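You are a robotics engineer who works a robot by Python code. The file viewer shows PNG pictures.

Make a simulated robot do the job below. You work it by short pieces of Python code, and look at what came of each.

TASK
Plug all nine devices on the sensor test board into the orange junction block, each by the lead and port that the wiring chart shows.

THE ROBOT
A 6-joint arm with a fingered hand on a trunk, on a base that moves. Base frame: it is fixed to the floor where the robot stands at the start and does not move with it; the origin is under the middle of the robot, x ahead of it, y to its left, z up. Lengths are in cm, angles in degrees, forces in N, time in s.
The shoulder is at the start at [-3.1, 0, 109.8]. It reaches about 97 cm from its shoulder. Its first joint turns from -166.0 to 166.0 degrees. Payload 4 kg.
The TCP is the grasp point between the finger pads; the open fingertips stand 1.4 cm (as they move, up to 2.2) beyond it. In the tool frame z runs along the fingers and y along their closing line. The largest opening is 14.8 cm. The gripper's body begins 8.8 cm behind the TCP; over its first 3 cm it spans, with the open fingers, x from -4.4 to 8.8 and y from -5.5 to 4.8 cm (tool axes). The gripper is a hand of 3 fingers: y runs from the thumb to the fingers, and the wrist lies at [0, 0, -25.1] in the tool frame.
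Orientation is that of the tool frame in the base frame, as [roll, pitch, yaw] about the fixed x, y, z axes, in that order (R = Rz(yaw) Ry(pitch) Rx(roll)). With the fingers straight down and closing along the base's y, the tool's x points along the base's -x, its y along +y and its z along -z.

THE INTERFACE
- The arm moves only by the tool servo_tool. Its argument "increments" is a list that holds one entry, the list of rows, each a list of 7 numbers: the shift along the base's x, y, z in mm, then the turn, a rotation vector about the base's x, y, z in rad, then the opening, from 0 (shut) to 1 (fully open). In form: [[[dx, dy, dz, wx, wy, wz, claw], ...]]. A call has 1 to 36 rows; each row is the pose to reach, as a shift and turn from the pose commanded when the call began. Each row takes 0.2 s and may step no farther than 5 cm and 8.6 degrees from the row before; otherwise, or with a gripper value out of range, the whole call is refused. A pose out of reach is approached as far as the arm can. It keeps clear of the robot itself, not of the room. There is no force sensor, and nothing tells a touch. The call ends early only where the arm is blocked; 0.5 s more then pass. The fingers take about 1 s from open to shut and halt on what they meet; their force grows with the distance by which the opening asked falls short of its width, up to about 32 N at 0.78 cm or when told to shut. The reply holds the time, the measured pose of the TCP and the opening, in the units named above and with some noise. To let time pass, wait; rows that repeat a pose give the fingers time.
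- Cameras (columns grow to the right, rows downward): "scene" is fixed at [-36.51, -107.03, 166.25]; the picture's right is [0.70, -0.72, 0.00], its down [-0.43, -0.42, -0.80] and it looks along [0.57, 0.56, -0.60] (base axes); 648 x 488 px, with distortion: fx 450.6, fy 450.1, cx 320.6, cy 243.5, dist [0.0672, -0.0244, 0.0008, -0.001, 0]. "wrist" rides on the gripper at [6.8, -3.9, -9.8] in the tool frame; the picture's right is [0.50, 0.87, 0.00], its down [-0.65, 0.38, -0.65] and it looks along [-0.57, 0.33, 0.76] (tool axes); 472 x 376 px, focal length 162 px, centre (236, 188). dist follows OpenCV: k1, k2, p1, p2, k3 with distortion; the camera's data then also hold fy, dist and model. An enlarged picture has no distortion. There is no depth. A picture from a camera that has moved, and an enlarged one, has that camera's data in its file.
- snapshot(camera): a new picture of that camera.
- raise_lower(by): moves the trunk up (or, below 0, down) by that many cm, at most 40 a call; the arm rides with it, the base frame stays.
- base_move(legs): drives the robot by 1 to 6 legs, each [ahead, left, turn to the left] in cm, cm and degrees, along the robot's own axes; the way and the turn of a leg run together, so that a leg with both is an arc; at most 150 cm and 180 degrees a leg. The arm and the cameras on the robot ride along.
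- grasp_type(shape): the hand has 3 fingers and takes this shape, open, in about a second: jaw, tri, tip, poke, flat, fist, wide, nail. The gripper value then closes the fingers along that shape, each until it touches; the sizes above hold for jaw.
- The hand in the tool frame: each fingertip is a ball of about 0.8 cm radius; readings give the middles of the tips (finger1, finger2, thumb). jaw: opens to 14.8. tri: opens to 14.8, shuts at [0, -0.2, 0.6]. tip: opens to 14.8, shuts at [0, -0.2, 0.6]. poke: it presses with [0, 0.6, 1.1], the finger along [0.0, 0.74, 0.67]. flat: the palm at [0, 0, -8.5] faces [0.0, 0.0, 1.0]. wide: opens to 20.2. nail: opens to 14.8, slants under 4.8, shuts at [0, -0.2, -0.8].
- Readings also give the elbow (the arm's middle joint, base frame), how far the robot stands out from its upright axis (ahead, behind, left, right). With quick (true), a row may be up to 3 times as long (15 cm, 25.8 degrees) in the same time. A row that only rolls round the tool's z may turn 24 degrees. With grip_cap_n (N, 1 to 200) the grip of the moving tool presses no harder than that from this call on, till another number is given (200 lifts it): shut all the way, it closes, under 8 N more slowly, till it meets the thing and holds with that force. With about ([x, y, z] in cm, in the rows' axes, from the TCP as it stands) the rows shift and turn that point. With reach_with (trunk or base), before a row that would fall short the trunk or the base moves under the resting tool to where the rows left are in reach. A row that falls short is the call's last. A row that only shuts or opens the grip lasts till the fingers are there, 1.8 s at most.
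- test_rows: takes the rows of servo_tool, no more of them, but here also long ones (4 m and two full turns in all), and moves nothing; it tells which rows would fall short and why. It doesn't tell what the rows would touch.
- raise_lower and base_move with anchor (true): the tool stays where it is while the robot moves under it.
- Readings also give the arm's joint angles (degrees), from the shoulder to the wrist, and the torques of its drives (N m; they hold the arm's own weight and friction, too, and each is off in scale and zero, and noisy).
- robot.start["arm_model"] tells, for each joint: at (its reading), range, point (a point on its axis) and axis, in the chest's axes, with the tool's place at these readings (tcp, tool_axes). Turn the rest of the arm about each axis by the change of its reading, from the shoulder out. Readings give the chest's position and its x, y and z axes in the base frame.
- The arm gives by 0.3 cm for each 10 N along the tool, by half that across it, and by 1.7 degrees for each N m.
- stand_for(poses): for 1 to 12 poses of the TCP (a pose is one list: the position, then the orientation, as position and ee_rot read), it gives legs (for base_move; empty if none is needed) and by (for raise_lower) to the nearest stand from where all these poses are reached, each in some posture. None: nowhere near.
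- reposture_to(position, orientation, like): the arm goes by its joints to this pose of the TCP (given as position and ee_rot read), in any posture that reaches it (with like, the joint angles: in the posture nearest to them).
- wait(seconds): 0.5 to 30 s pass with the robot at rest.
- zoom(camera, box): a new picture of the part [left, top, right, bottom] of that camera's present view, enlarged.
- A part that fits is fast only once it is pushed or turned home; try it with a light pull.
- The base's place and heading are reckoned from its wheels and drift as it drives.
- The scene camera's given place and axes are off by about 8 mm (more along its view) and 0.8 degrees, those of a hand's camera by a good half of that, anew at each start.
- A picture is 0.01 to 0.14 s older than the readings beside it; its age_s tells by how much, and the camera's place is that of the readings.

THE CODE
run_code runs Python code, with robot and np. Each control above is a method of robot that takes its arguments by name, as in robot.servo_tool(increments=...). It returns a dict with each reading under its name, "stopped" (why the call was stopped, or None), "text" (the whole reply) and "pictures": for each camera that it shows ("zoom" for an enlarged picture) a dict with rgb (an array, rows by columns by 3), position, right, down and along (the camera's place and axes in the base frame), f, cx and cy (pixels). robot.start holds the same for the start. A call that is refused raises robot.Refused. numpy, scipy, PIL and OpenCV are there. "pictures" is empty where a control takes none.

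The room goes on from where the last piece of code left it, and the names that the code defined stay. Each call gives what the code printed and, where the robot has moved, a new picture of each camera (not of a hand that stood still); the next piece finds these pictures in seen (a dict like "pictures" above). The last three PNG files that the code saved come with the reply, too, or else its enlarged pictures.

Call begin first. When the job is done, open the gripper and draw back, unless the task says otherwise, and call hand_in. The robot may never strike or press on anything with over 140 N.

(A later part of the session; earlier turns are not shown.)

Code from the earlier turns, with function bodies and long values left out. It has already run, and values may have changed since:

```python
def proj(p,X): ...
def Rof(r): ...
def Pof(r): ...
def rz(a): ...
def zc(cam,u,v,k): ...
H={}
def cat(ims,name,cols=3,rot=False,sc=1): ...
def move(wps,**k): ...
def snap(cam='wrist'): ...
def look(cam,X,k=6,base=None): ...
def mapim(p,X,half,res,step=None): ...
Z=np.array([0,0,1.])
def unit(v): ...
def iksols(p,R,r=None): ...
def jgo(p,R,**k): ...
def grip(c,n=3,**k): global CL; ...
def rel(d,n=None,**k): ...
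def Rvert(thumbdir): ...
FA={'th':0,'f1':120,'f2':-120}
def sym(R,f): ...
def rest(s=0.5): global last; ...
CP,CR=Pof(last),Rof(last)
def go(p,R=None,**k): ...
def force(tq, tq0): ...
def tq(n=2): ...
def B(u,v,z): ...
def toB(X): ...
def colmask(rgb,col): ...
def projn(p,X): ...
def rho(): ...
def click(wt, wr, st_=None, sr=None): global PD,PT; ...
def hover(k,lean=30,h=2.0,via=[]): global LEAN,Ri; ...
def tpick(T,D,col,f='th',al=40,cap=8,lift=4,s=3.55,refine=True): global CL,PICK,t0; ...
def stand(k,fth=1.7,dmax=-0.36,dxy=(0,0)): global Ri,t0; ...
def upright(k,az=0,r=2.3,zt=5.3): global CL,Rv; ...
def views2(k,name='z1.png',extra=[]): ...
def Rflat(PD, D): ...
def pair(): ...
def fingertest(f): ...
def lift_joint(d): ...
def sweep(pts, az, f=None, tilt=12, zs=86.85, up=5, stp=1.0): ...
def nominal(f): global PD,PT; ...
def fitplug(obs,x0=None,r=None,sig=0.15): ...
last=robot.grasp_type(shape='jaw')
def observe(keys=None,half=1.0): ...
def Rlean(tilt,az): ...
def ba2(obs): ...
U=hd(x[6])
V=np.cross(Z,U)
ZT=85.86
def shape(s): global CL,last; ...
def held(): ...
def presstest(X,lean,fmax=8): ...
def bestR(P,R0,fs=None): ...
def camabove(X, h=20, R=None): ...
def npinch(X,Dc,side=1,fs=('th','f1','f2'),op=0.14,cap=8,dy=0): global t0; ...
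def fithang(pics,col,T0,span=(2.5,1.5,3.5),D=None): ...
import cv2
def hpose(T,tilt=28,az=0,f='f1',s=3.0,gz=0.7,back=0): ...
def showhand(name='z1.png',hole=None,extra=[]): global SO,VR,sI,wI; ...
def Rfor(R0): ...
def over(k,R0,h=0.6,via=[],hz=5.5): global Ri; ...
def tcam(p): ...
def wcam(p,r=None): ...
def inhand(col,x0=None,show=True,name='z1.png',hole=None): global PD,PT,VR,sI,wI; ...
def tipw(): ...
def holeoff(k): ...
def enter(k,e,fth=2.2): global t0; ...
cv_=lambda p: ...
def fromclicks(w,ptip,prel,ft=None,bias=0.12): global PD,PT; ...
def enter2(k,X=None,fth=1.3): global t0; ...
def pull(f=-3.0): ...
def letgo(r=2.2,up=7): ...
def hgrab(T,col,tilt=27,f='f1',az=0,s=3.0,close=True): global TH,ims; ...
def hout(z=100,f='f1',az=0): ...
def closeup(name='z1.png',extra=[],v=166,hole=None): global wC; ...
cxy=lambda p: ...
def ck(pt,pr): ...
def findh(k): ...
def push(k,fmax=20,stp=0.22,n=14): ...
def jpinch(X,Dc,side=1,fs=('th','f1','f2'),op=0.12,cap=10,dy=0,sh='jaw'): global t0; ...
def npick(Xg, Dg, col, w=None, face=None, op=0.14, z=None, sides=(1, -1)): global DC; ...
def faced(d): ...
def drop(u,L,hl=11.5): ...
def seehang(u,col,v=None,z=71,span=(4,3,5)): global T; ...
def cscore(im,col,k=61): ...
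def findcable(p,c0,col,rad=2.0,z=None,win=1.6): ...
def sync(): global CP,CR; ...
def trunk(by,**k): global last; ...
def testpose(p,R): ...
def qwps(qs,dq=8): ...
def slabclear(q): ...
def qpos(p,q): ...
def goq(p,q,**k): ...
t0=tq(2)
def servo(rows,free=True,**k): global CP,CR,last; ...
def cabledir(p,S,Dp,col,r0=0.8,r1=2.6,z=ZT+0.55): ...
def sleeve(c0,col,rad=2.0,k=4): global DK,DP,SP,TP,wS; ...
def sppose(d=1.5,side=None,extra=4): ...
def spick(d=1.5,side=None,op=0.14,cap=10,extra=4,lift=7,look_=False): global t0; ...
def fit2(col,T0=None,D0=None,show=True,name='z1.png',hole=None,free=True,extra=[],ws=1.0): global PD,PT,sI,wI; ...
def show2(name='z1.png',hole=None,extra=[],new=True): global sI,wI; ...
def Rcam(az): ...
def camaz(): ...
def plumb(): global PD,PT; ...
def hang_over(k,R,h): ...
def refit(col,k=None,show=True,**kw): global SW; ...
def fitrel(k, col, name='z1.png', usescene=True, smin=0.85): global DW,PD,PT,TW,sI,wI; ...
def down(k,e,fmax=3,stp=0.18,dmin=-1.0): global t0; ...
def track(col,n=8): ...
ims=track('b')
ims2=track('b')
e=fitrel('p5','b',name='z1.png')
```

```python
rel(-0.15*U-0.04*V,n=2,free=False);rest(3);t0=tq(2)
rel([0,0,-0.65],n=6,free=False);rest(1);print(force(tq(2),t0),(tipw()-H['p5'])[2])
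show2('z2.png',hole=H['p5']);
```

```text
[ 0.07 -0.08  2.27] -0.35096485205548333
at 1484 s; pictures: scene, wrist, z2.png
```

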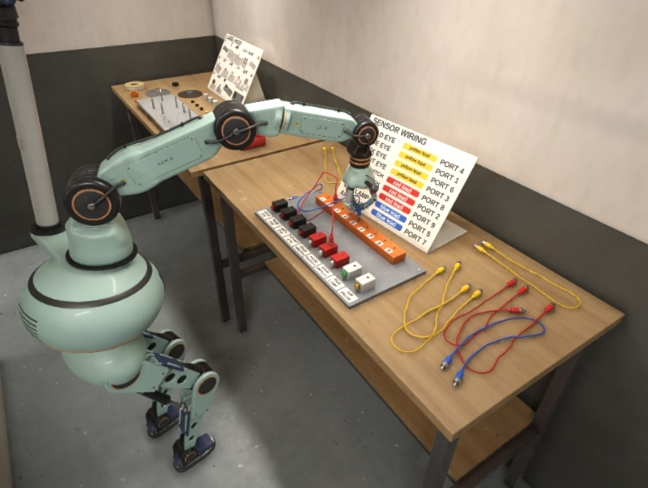

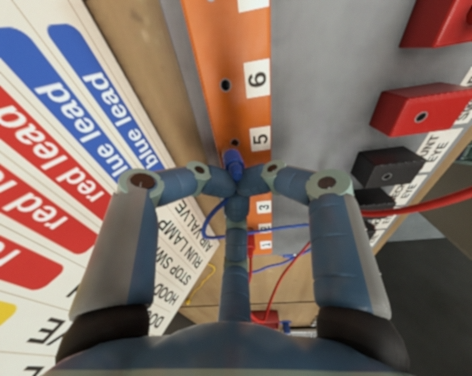

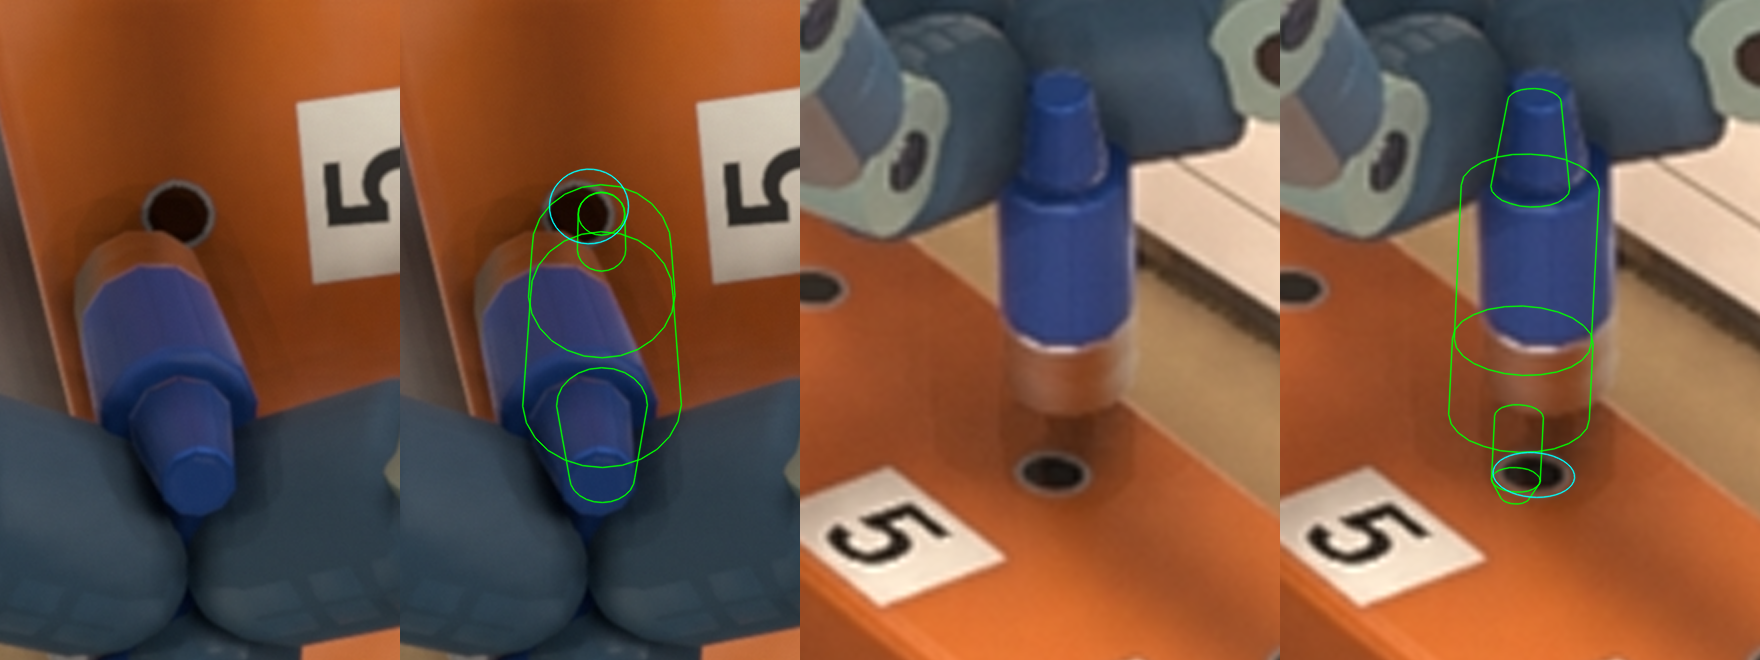

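```python
rel([0,0,1.0],n=6,free=False);rest(6)
ims=[]
for i in range(4):
    rest(0.5+0.07*i);a=zc('wrist',236,156,6)['rgb'];s=look('scene',H['p5']+1*Z,6);u,v=proj(s,H['p5']+0.8*Z).astype(int)
    ims.append(np.vstack([cv2.resize(a[20:260,146:326],None,fx=2,fy=2,interpolation=cv2.INTER_CUBIC),cv2.resize(s['rgb'][v-30:v+30,u-22:u+23],None,fx=8,fy=8,interpolation=cv2.INTER_CUBIC)]))
cat(ims,'z1.png',4);print(toB(tipw())-toB(H['p5']))
```

```text
[-0.09 -0.04  0.59]
at 1498 s; pictures: scene, wrist, z1.png
```

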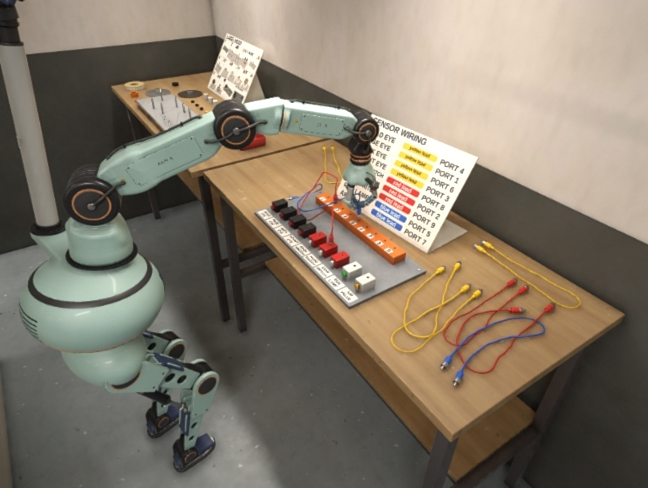

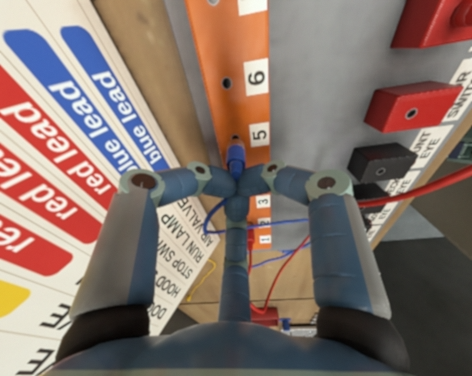

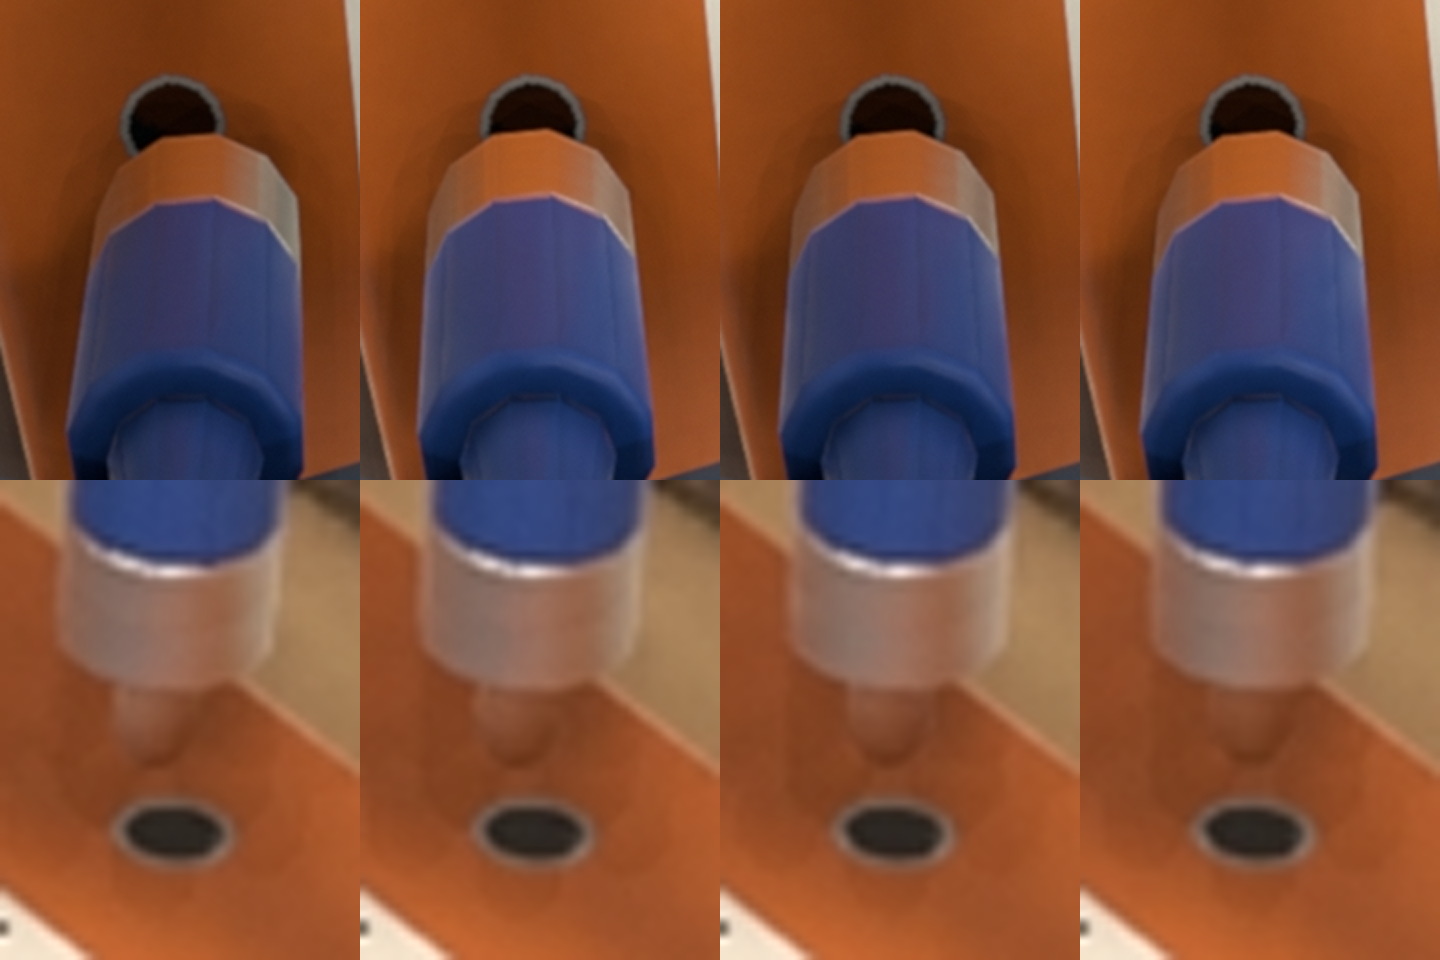

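```python
def peek(k,n=1,name='z1.png'):
    ims=[]
    for i in range(n):
        if i: rest(0.5+0.07*i)
        a=zc('wrist',236,156,6)['rgb'];s=look('scene',H[k]+1*Z,6);u,v=proj(s,H[k]+0.8*Z).astype(int)
        ims.append(np.vstack([cv2.resize(a[20:260,146:326],None,fx=2,fy=2,interpolation=cv2.INTER_CUBIC),cv2.resize(s['rgb'][v-30:v+30,u-22:u+23],None,fx=8,fy=8,interpolation=cv2.INTER_CUBIC)]))
    if name: cat(ims,name,4)
    return ims
rel(0.1*U-0.4*Z,n=6,free=False);rest(4);i1=peek('p5',2,None)
t0=tq(1);rel(-0.35*Z,n=5,free=False);rest(1);i2=peek('p5',1,None);print(force(tq(2),t0))
cat(i1+i2,'z1.png',4)
```

```text
[-0.2   0.11  1.  ]
at 1508 s; pictures: scene, wrist, z1.png
```

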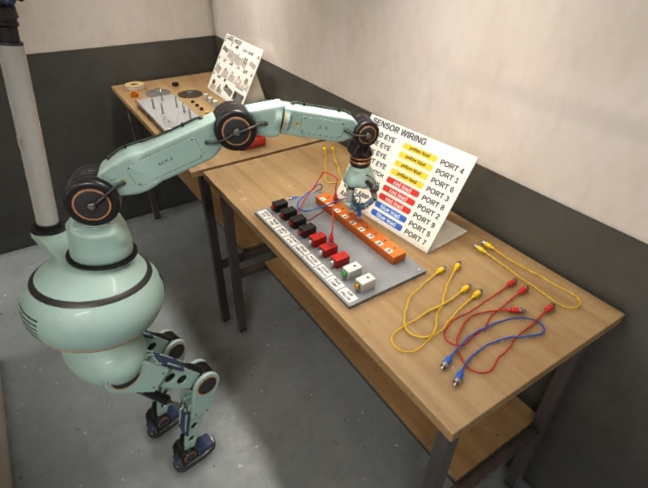

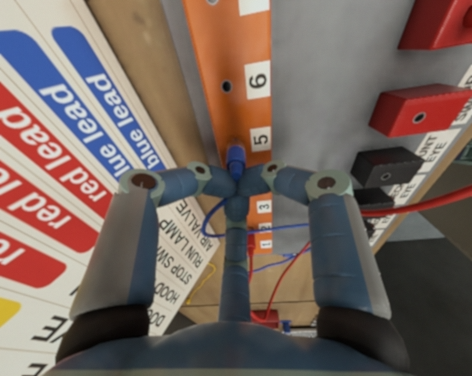

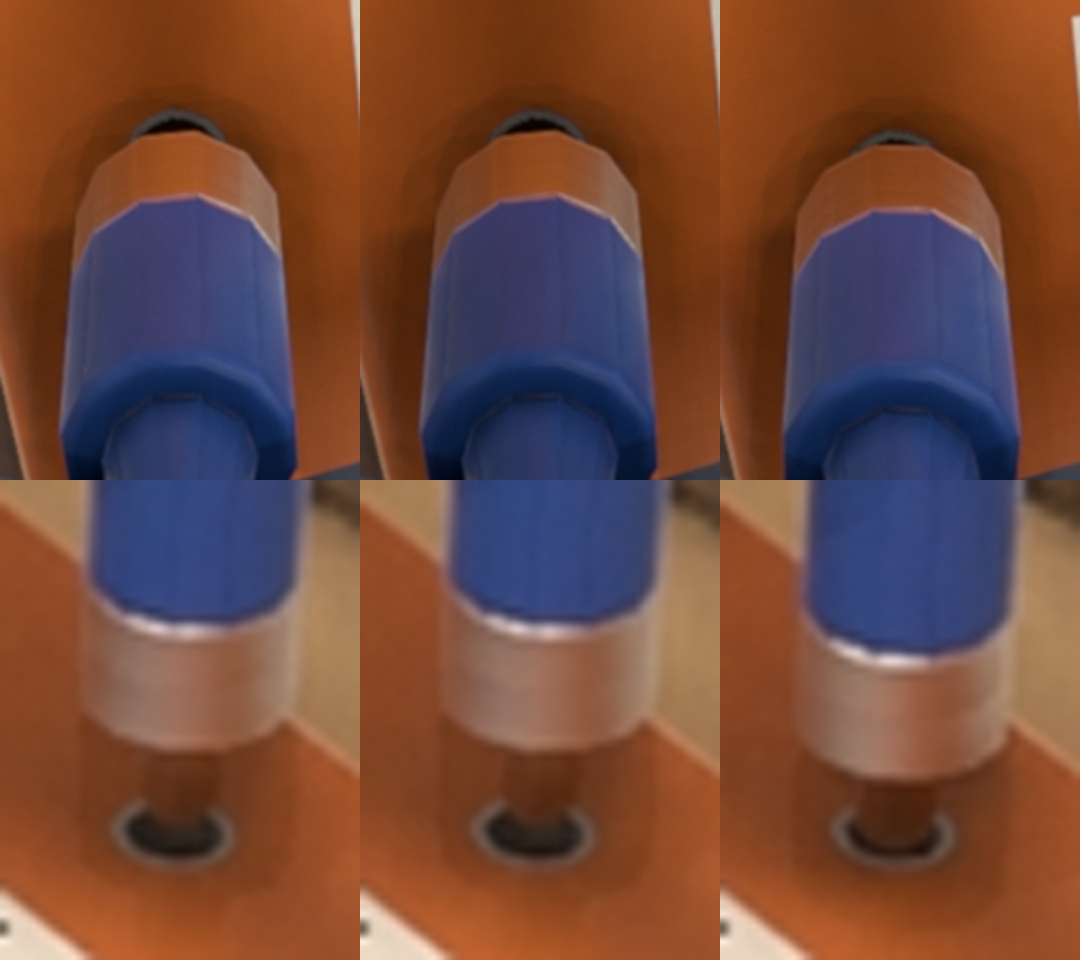

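```python
ims=[];log=[]
for i in range(8):
    rel([0,0,-0.2],free=False);F=force(tq(2),t0);log.append('%.2f/%.1f(%.1f)'%((tipw()-H['p5'])[2],F[2],F@U))
    s=look('scene',H['p5']+2*Z,6);u,v=proj(s,H['p5']+2*Z).astype(int);ims.append(cv2.resize(s['rgb'][v-55:v+45,u-28:u+28],None,fx=4,fy=4,interpolation=cv2.INTER_CUBIC))
    if F[2]>8: break
print(log,rho());cat(ims,'z1.png',8);show2('z2.png',hole=H['p5']);
```

```text
['-0.30/1.5(0.1)', '-0.46/2.4(0.2)', '-0.63/3.7(-0.0)', '-0.77/4.6(-0.8)', '-0.82/5.5(-1.0)', '-0.94/7.7(-1.2)', '-1.17/7.5(-1.2)', '-1.27/7.3(-1.2)'] [0.84 0.66 0.77]
at 1518 s; pictures: scene, wrist, z1.png, z2.png
```

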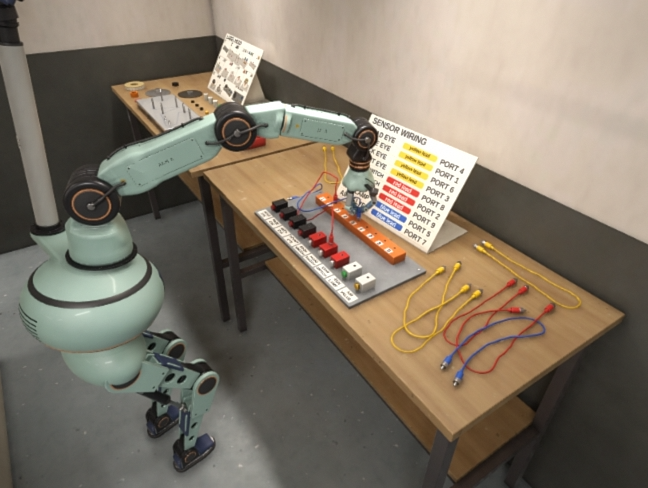

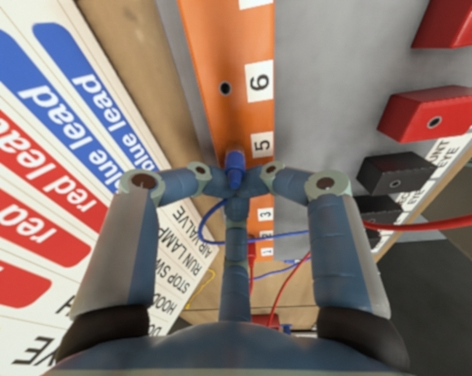

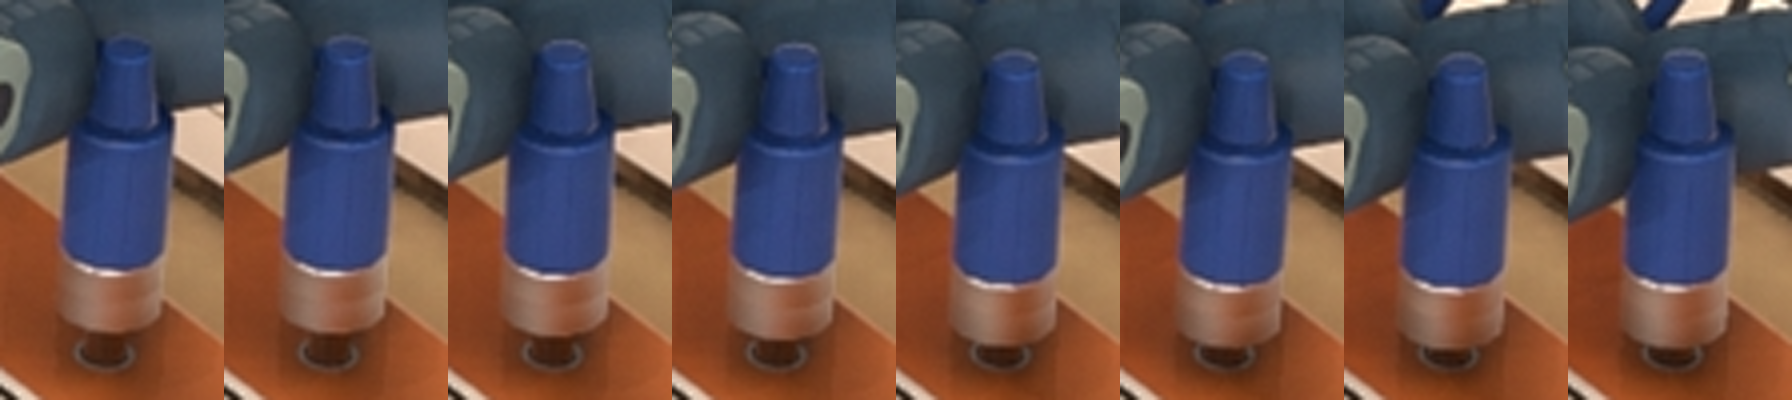

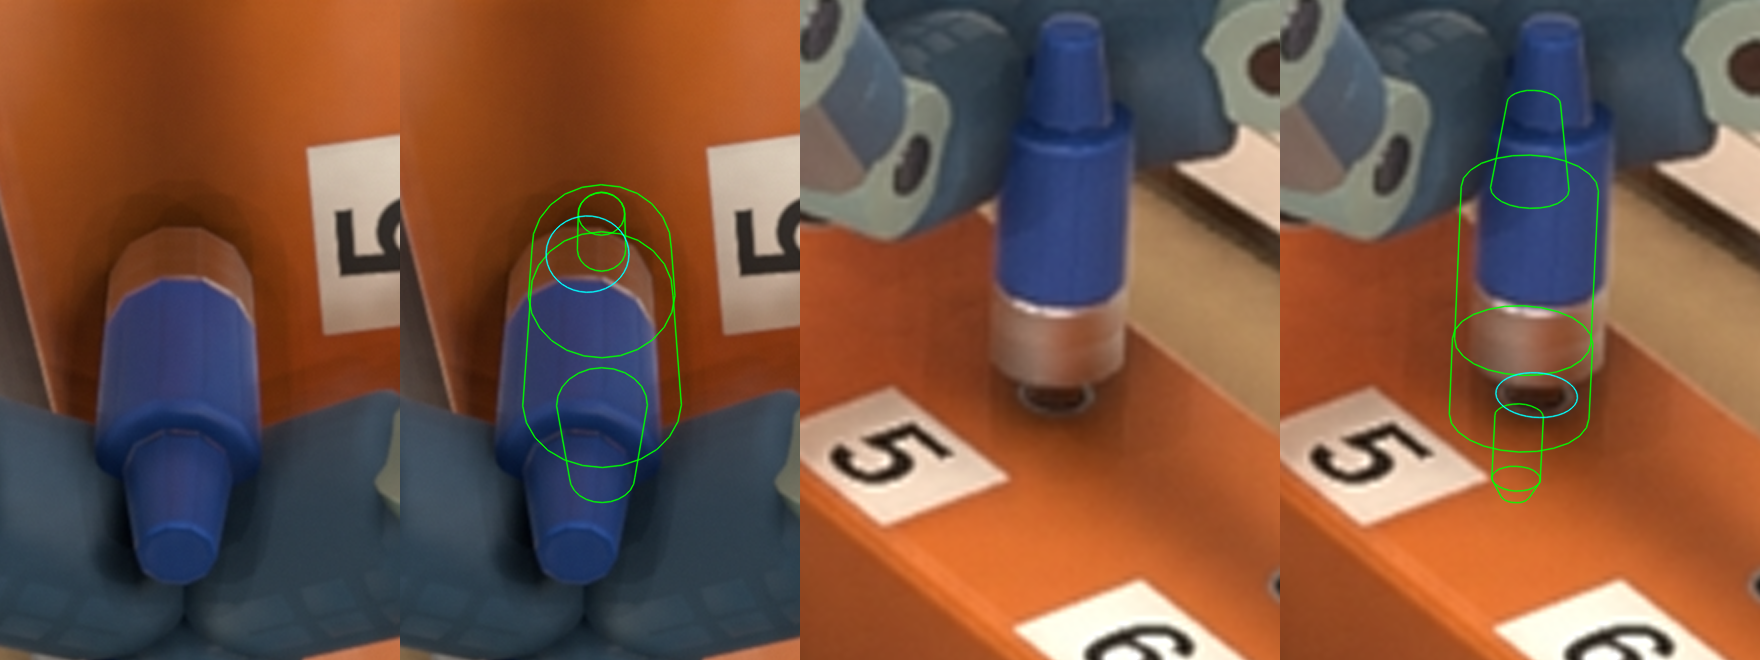

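```python
k='p5';rel([0,0,0.35],n=2,free=False);F=force(tq(2),t0);print(F)
grip(0.165,n=3);i1=peek(k,1,None)
Pc=H[k]+(4.5-0.45-0.8)*Z;go(Pc,step=0.35,free=False);rest();print(force(tq(2),t0),rho())
PT=Rof(last).T@(H[k]-0.45*Z-Pof(last));PD=Rof(last).T@-Z
show2('z2.png',hole=H[k],extra=i1);
```

```text
[0.22 0.64 2.46]
[0.   0.28 0.24] [2.06 2.06 1.98]
at 1523 s; pictures: scene, wrist
```

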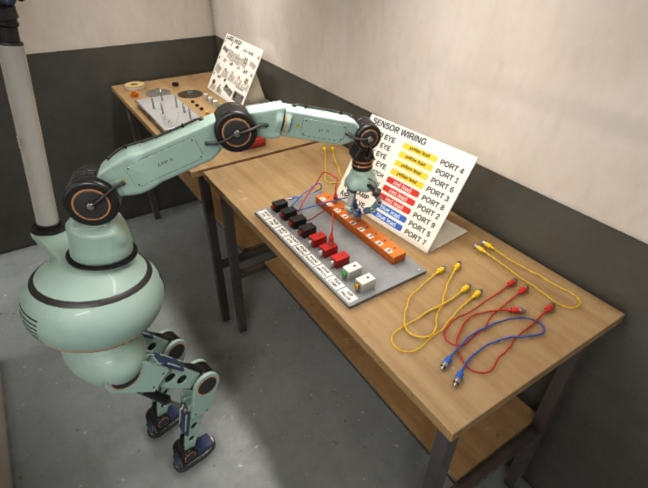

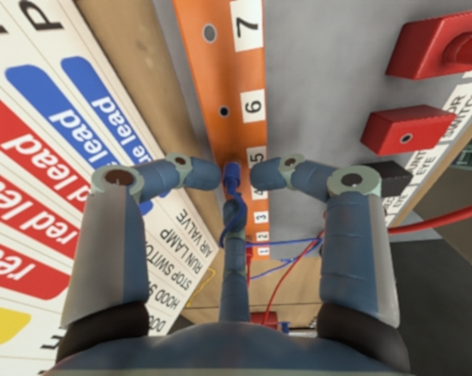

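```python
w=zc('wrist',236,190,3.5);s=look('scene',H[k]+3*Z,6);u,v=proj(s,H[k]+3.5*Z).astype(int)
cat([cv2.resize(w['rgb'],None,fx=1.8,fy=1.8),cv2.resize(s['rgb'][v-110:v+110,u-110:u+110],None,fx=3,fy=3,interpolation=cv2.INTER_CUBIC)],'z1.png')
```

```text
at 1523 s; pictures: z1.png
```

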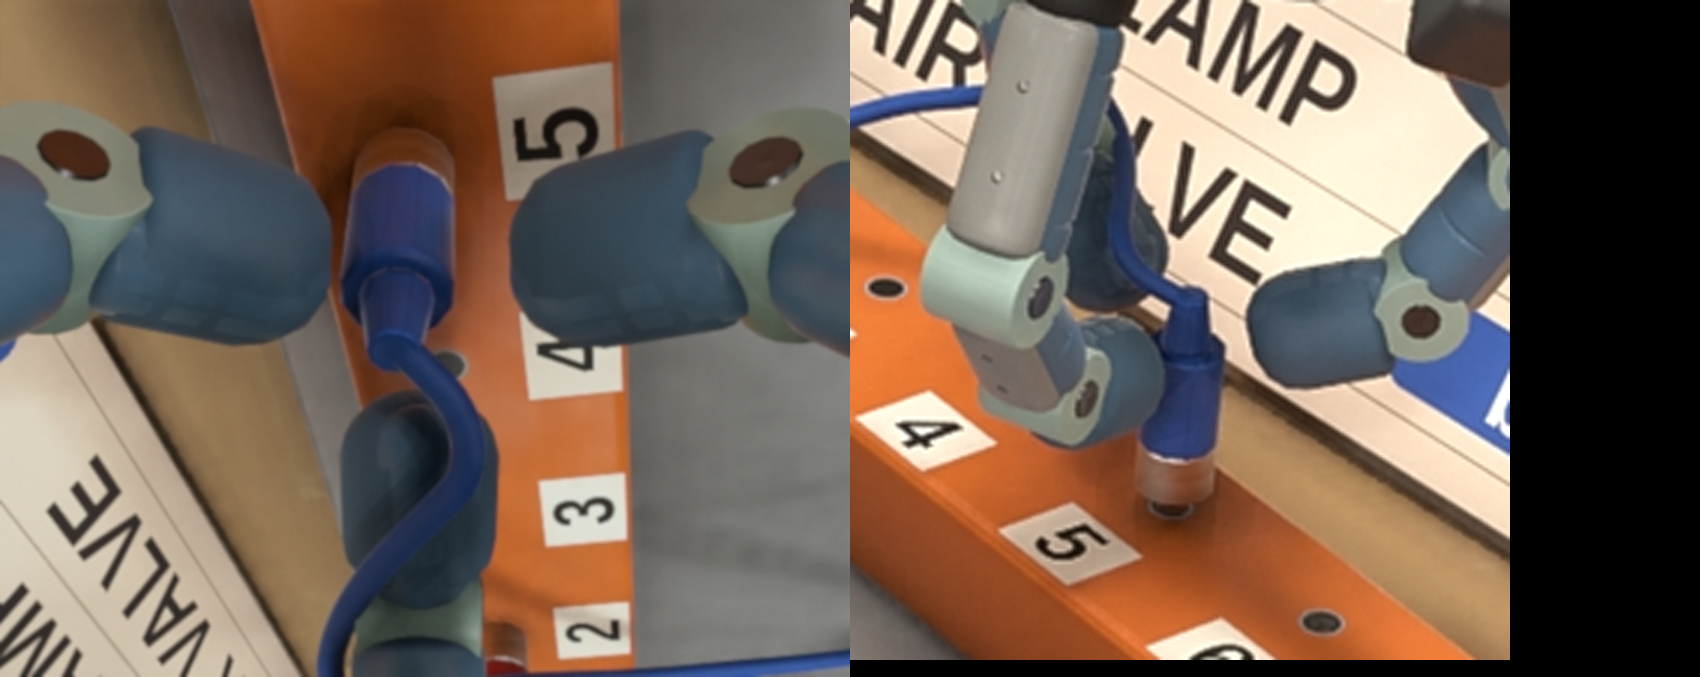

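```python
rel(0.22*V,free=False);grip(0.09,n=2);grip(0,n=3,grip_cap_n=7);print(rho(),force(tq(2),t0));grip(0,n=2,grip_cap_n=12);print(rho(),force(tq(2),t0))
def strip(k):
    s=look('scene',H[k]+2*Z,6);u,v=proj(s,H[k]+2*Z).astype(int);return cv2.resize(s['rgb'][v-55:v+45,u-32:u+32],None,fx=3.5,fy=3.5,interpolation=cv2.INTER_CUBIC)
def push2(k,fmax=21,stp=0.22,n=12,zmin=None):
    ims=[];log=[]
    for i in range(n):
        rel([0,0,-stp],free=False);F=force(tq(2),t0);z=Pof(last)[2]-H[k][2];log.append('%.2f/%.1f'%(z,F[2]));ims.append(strip(k))
        if F[2]>fmax or (zmin and z<zmin): break
    print('push2',' '.join(log),F,rho());return ims,z,F
ims,z,F=push2(k,zmin=2.0);cat(ims,'z1.png',8)
```

```text
[1.17 1.21 1.2 ] [-0.14  0.07  2.36]
[1.17 1.21 1.2 ] [-0.12  0.06  2.26]
push2 3.41/4.8 3.39/8.7 3.14/10.6 2.90/9.5 2.88/10.2 2.85/14.2 2.78/17.4 2.65/20.9 2.61/24.5 [-1.89 -1.43 24.54] [1.26 1.29 1.15]
at 1536 s; pictures: scene, wrist, z1.png
```

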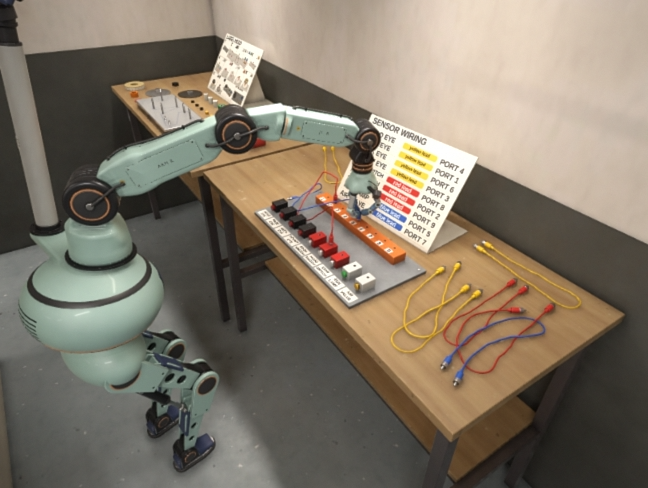

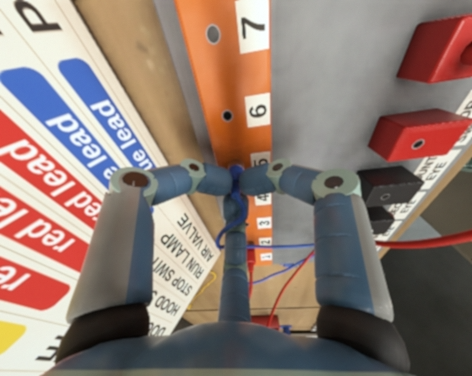

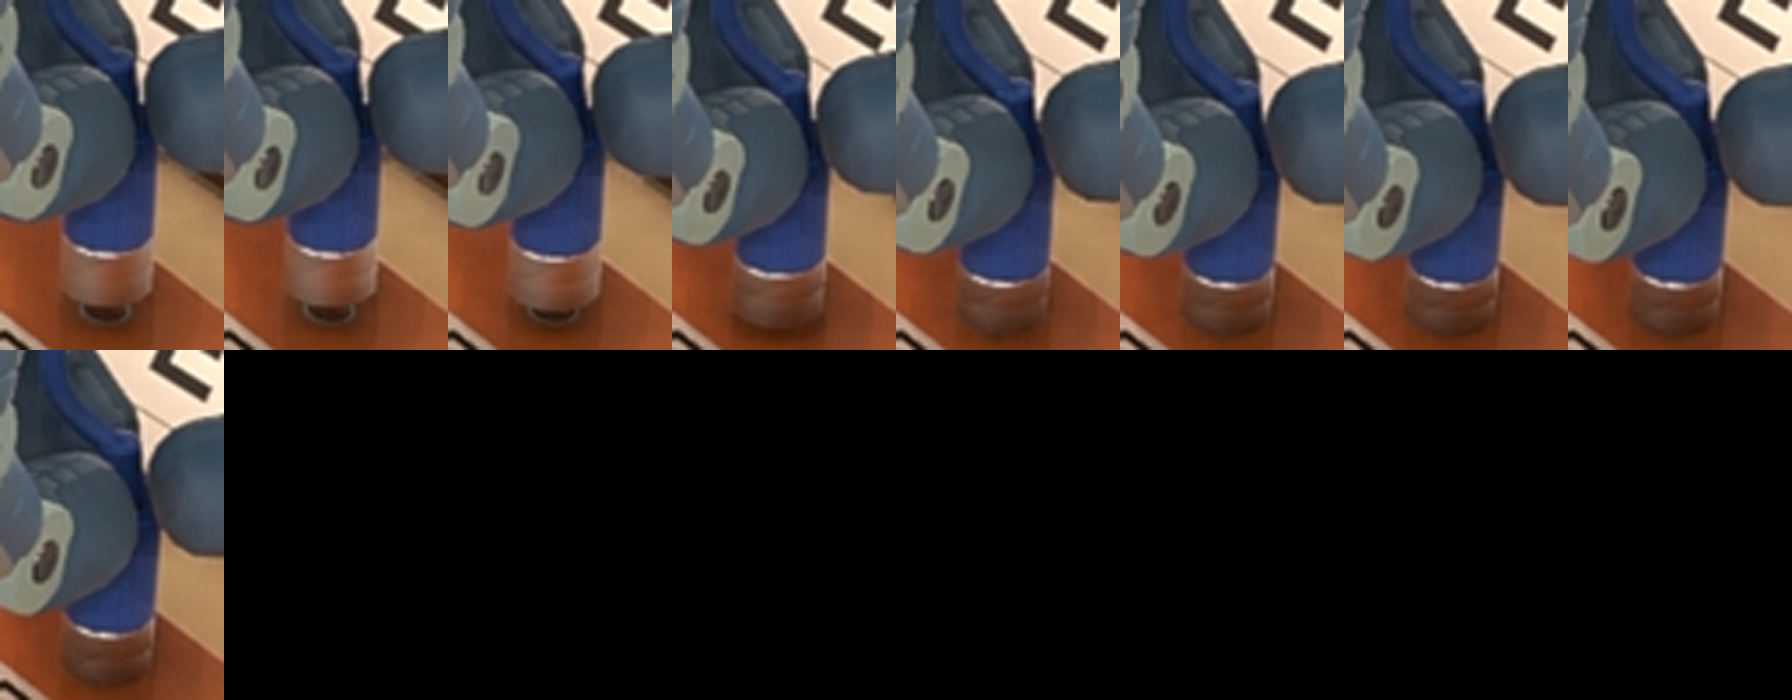

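```python
ok=pull();letgo(2.8,8);print(force(tq(2),t0));s1=look('scene',H[k]+6*Z,4)
go(CP+7*Z-3*V,step=2);jgo(B(-14,-12,106),sym(Rvert(-V),'th'));shape('jaw');rest()
w=snap();cat([s1['rgb'],look('scene',B(0,-8,90),3)['rgb'],mapim(w,B(-18,-8,ZT+0.2),19,0.06)],'z1.png',3)
```

```text
pull 92.62/19.3 92.65/11.7 92.68/5.8 92.64/2.7 92.69/-1.8 92.91/-6.4 FAST
[-0.08  0.12  0.14]
at 1554 s; pictures: scene, wrist, z1.png
```

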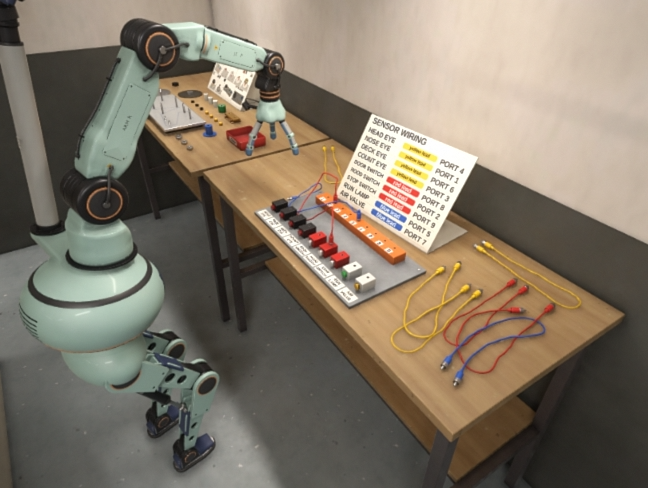

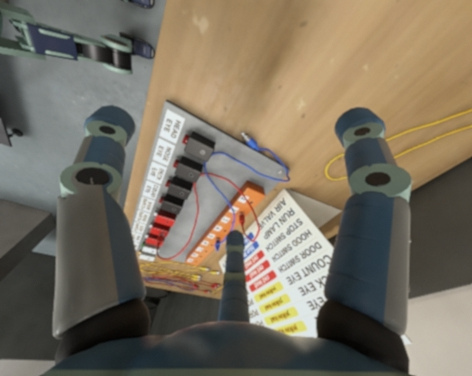

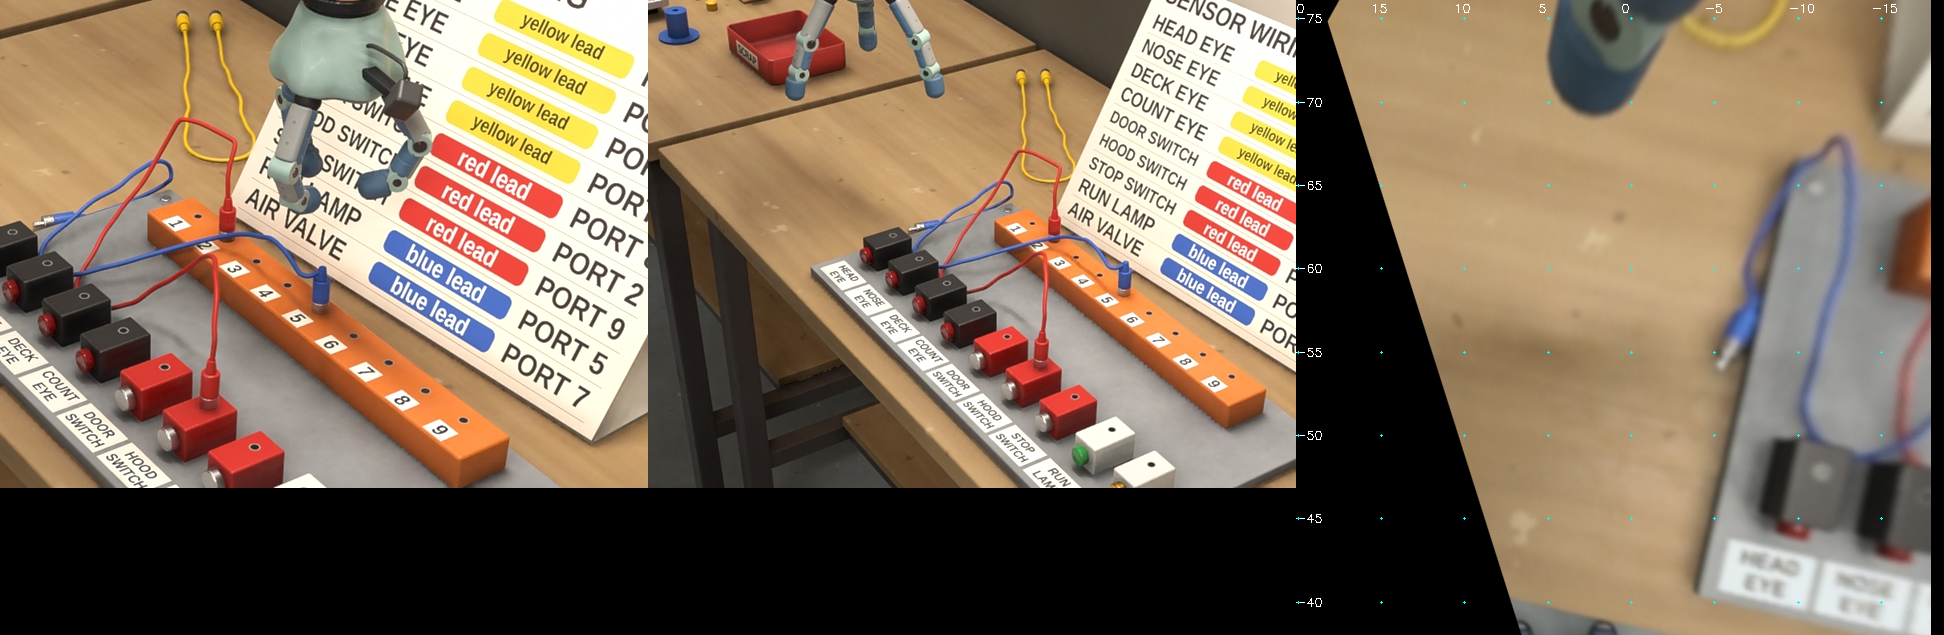

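```python
go(B(-15,-3,99));rest()
w=wcam(look('wrist',B(-8,-1,88),2.5));s=look('scene',B(-8,-1,88),6)
cat([cv2.resize(w['rgb'],None,fx=1.8,fy=1.8),cv2.resize(s['rgb'],None,fx=1.4,fy=1.4)],'z1.png')
def curve3(pics,col,c0,half=(5,8,4),res=0.15,th=0.5):
    # voxels that look like the cable in all pictures
    g=np.stack(np.meshgrid(*[np.arange(-h,h+.01,res) for h in half],indexing='ij'),-1).reshape(-1,3);X=c0+g@np.array([U,V,Z]);X=X[X[:,2]>ZT];ok=np.ones(len(X),bool)
    for p in pics:
        L=colmask(p['rgb'],col)>th;uv=np.round(projn(p,X)).astype(int);ins=(uv[:,0]>=0)&(uv[:,1]>=0)&(uv[:,0]<L.shape[1])&(uv[:,1]<L.shape[0])
        m=np.zeros(len(X),bool);m[ins]=L[uv[ins,1],uv[ins,0]];ok&=m
    X=X[ok];out=[]
    while len(X):
        nb=np.linalg.norm(X-X[0],axis=1)<1.0
        if nb.sum()>6: out.append(X[nb].mean(0))
        X=X[~nb]
    return np.array(out)
C3=curve3([w,s],'b',B(-8,-1,89));print(np.array([toB(x) for x in C3]).round(1).tolist())
```

```text
[[-11.2, -2.8, 87.3], [-11.1, -1.3, 87.6], [-10.7, -6.9, 86.5], [-11.0, -0.5, 88.1], [-10.5, -6.1, 86.6], [-10.7, -4.2, 87.2], [-10.9, 0.4, 88.6], [-10.8, 1.3, 89.1], [-10.6, 1.9, 89.5], [-10.2, -7.1, 87.0], [-10.2, -5.3, 87.0], [-10.0, -7.1, 86.3], [-9.9, -6.4, 86.9], [-10.0, 0.8, 86.8], [-9.8, 1.7, 87.1], [-9.6, 2.5, 87.5], [-9.5, 2.8, 89.9], [-9.1, 3.1, 88.2], [-9.0, 3.2, 89.0], [-8.5, 2.2, 90.5], [-8.1, 2.5, 89.9], [-8.1, -0.0, 90.9], [-7.8, -1.1, 90.8], [-7.5, -2.2, 90.6], [-7.4, 2.1, 89.4], [-7.3, -6.0, 89.6], [-7.3, -4.6, 90.0], [-7.3, -3.4, 90.3], [-7.0, -8.6, 89.0], [-7.0, 1.1, 89.3], [-7.0, -7.5, 89.1], [-6.7, 0.0, 89.3], [-6.5, -1.2, 89.2], [-3.2, -8.6, 92.3]]
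at 1556 s; pictures: scene, wrist, z1.png
```

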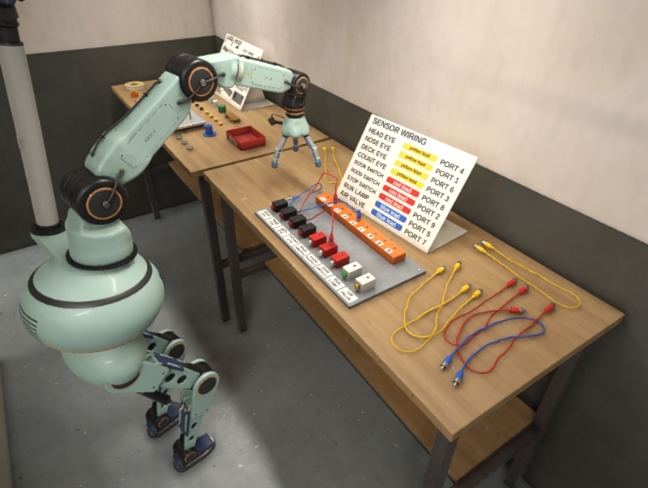

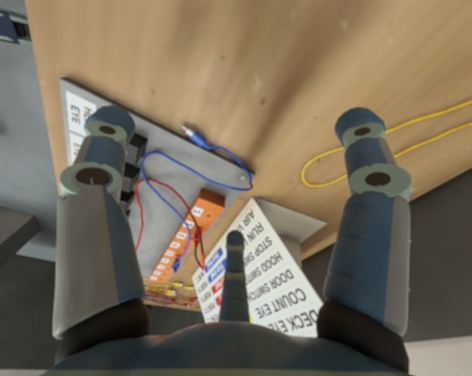

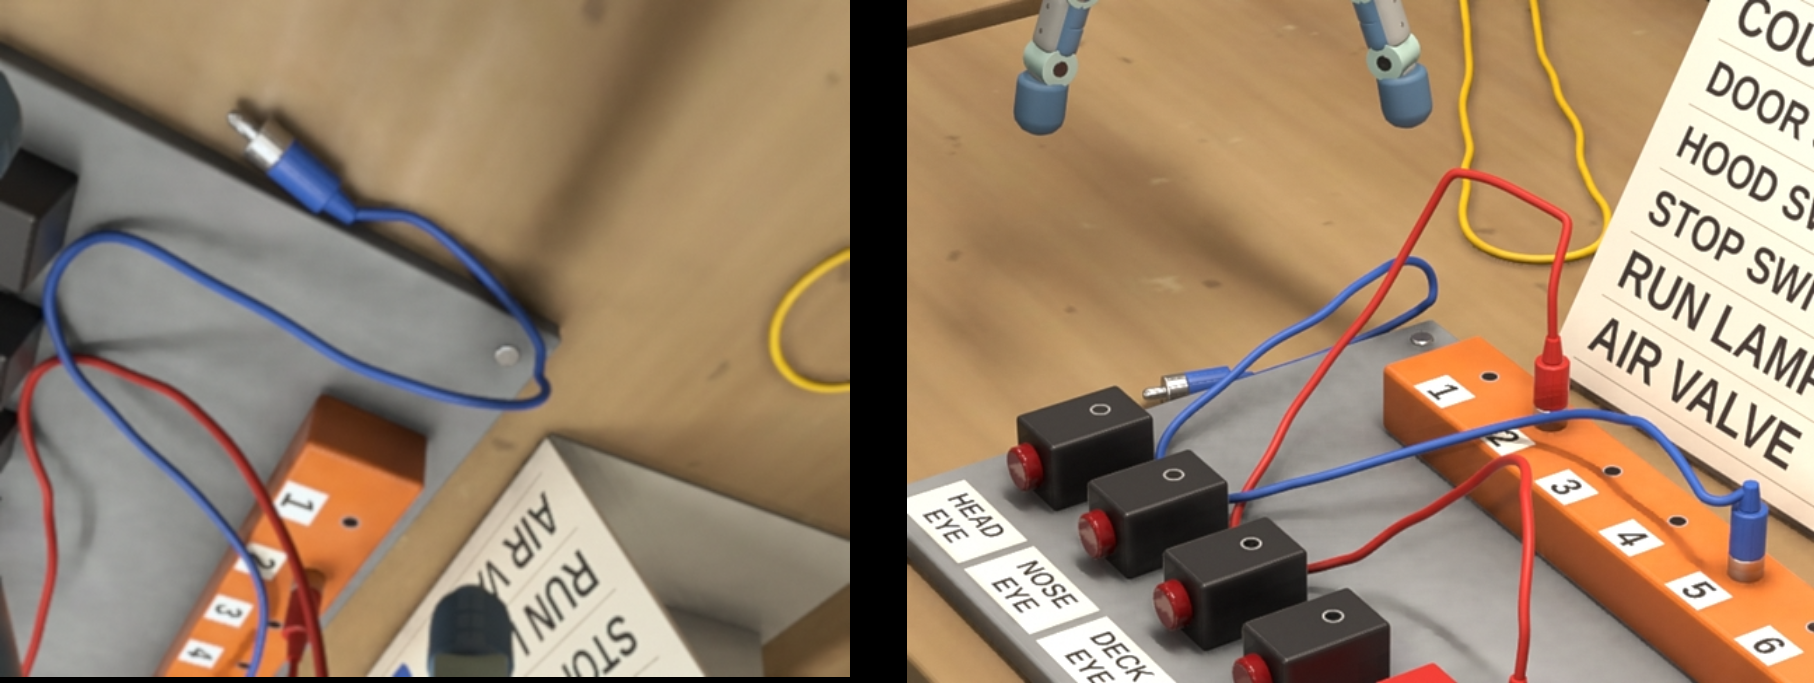

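```python
def airpinch(X,Dc,face=None,op=0.2,sides=(1,-1),below=0.45,cap=10):
    global DC
    face=Dc if face is None else face;dy=np.degrees(np.arctan2(np.cross(Dc,face)[2],Dc@face));best=None
    for side in sides:
        for ff in FA:
            q=iksols(X,sym(Rvert(side*np.cross(Z,Dc)),ff))
            if q is None: continue
            for dd in (dy,dy-360*np.sign(dy)) if abs(dy)>120 else (dy,):
                if abs(q[6]-dd)>150 or abs(q[6])>160: continue
                c=max(abs(q[6]),abs(q[6]-dd))+0.3*abs(q[6]-last['joint angles'][6])
                if best is None or c<best[0]: best=(c,side,ff,dd)
    print(best);R0=Rvert(best[1]*np.cross(Z,Dc));R=sym(R0,best[2]);P=X+0.3*R0[:,1]-below*Z
    shape('nail');jgo(np.r_[P[:2],max(P[2]+7,CP[2])],R,claw=op,grip_cap_n=cap);go(P+2*Z,R);go(P,R,step=0.7);grip(0,n=3);print('air pinch',rho());DC=CR.T@Dc
    return best[3]
dd=airpinch(B(-8.0,-0.4,90.9),unit(V-0.25*U),-V,sides=(1,))
rel([0,0,3],n=4);R0=CR.copy()
move([(B(-14,-2,102),R0),(B(-17,-10,107),rz(dd/2)@R0),(B(-17,-24,107),rz(dd)@R0)],step=1.8);rest(1)
cat([look('scene',B(-8,-12,95),2.8)['rgb']],'z1.png',sc=1.3)
```

```text
(np.float64(107.66269758692357), 1, 'th', np.float64(165.96375653207352))
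air pinch [0.94 0.93 0.75]
at 1573 s; pictures: scene, wrist, z1.png
```

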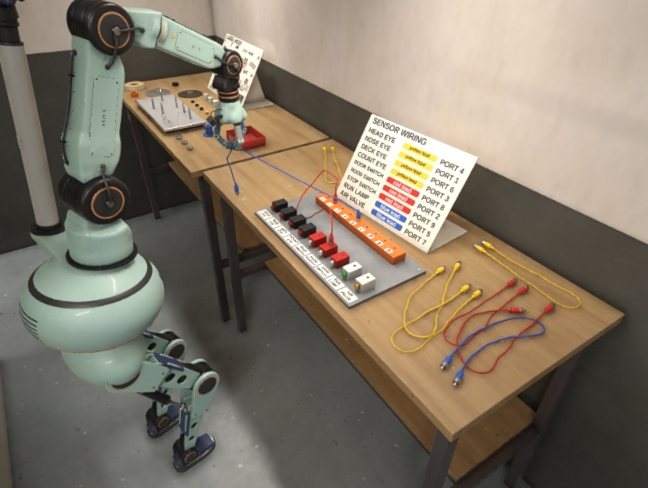

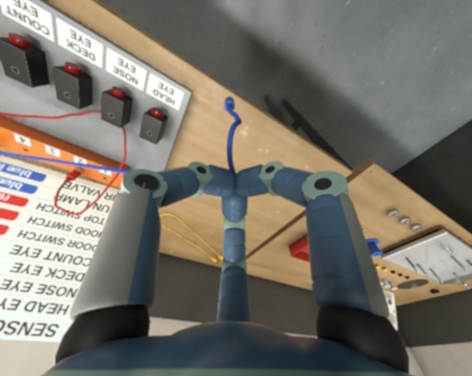

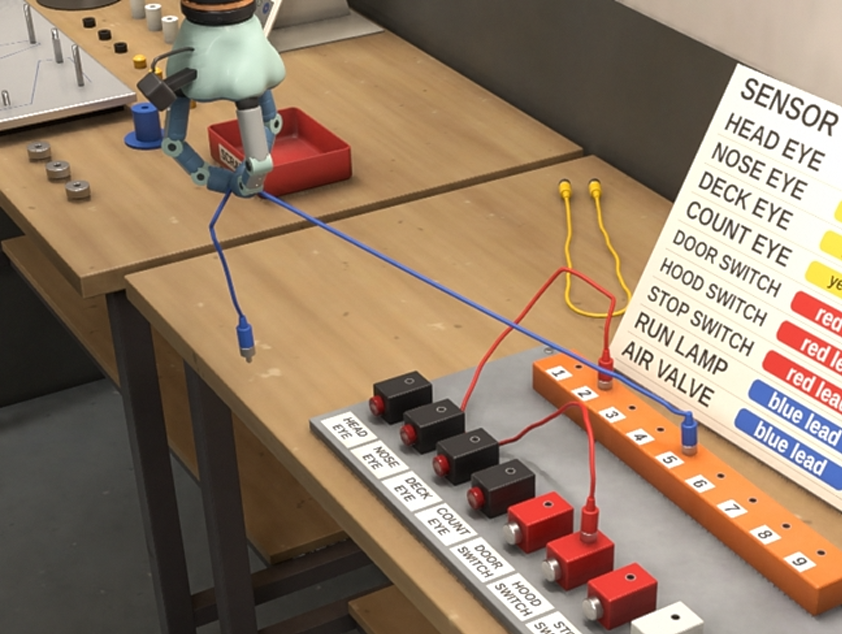

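```python
move([(B(-12,-25,106),CR),(B(-11,-27,104),CR),(B(-11,-26.8,88.6),CR)],step=1.5);rest(1)
grip(0.16,n=3);rel([0,0,5],n=4);go(B(-12,-30,95));rest(5)
fits,ims=seehang(-12,'b',z=68,span=(4,3,6));cat(ims+[look('scene',B(2,-12,88),3)['rgb']],'z1.png',3)
```

```text
hanging tip [-468.95  169.65 -370.38] fit [0.02 0.8 ]
at 1588 s; pictures: scene, wrist, z1.png
```

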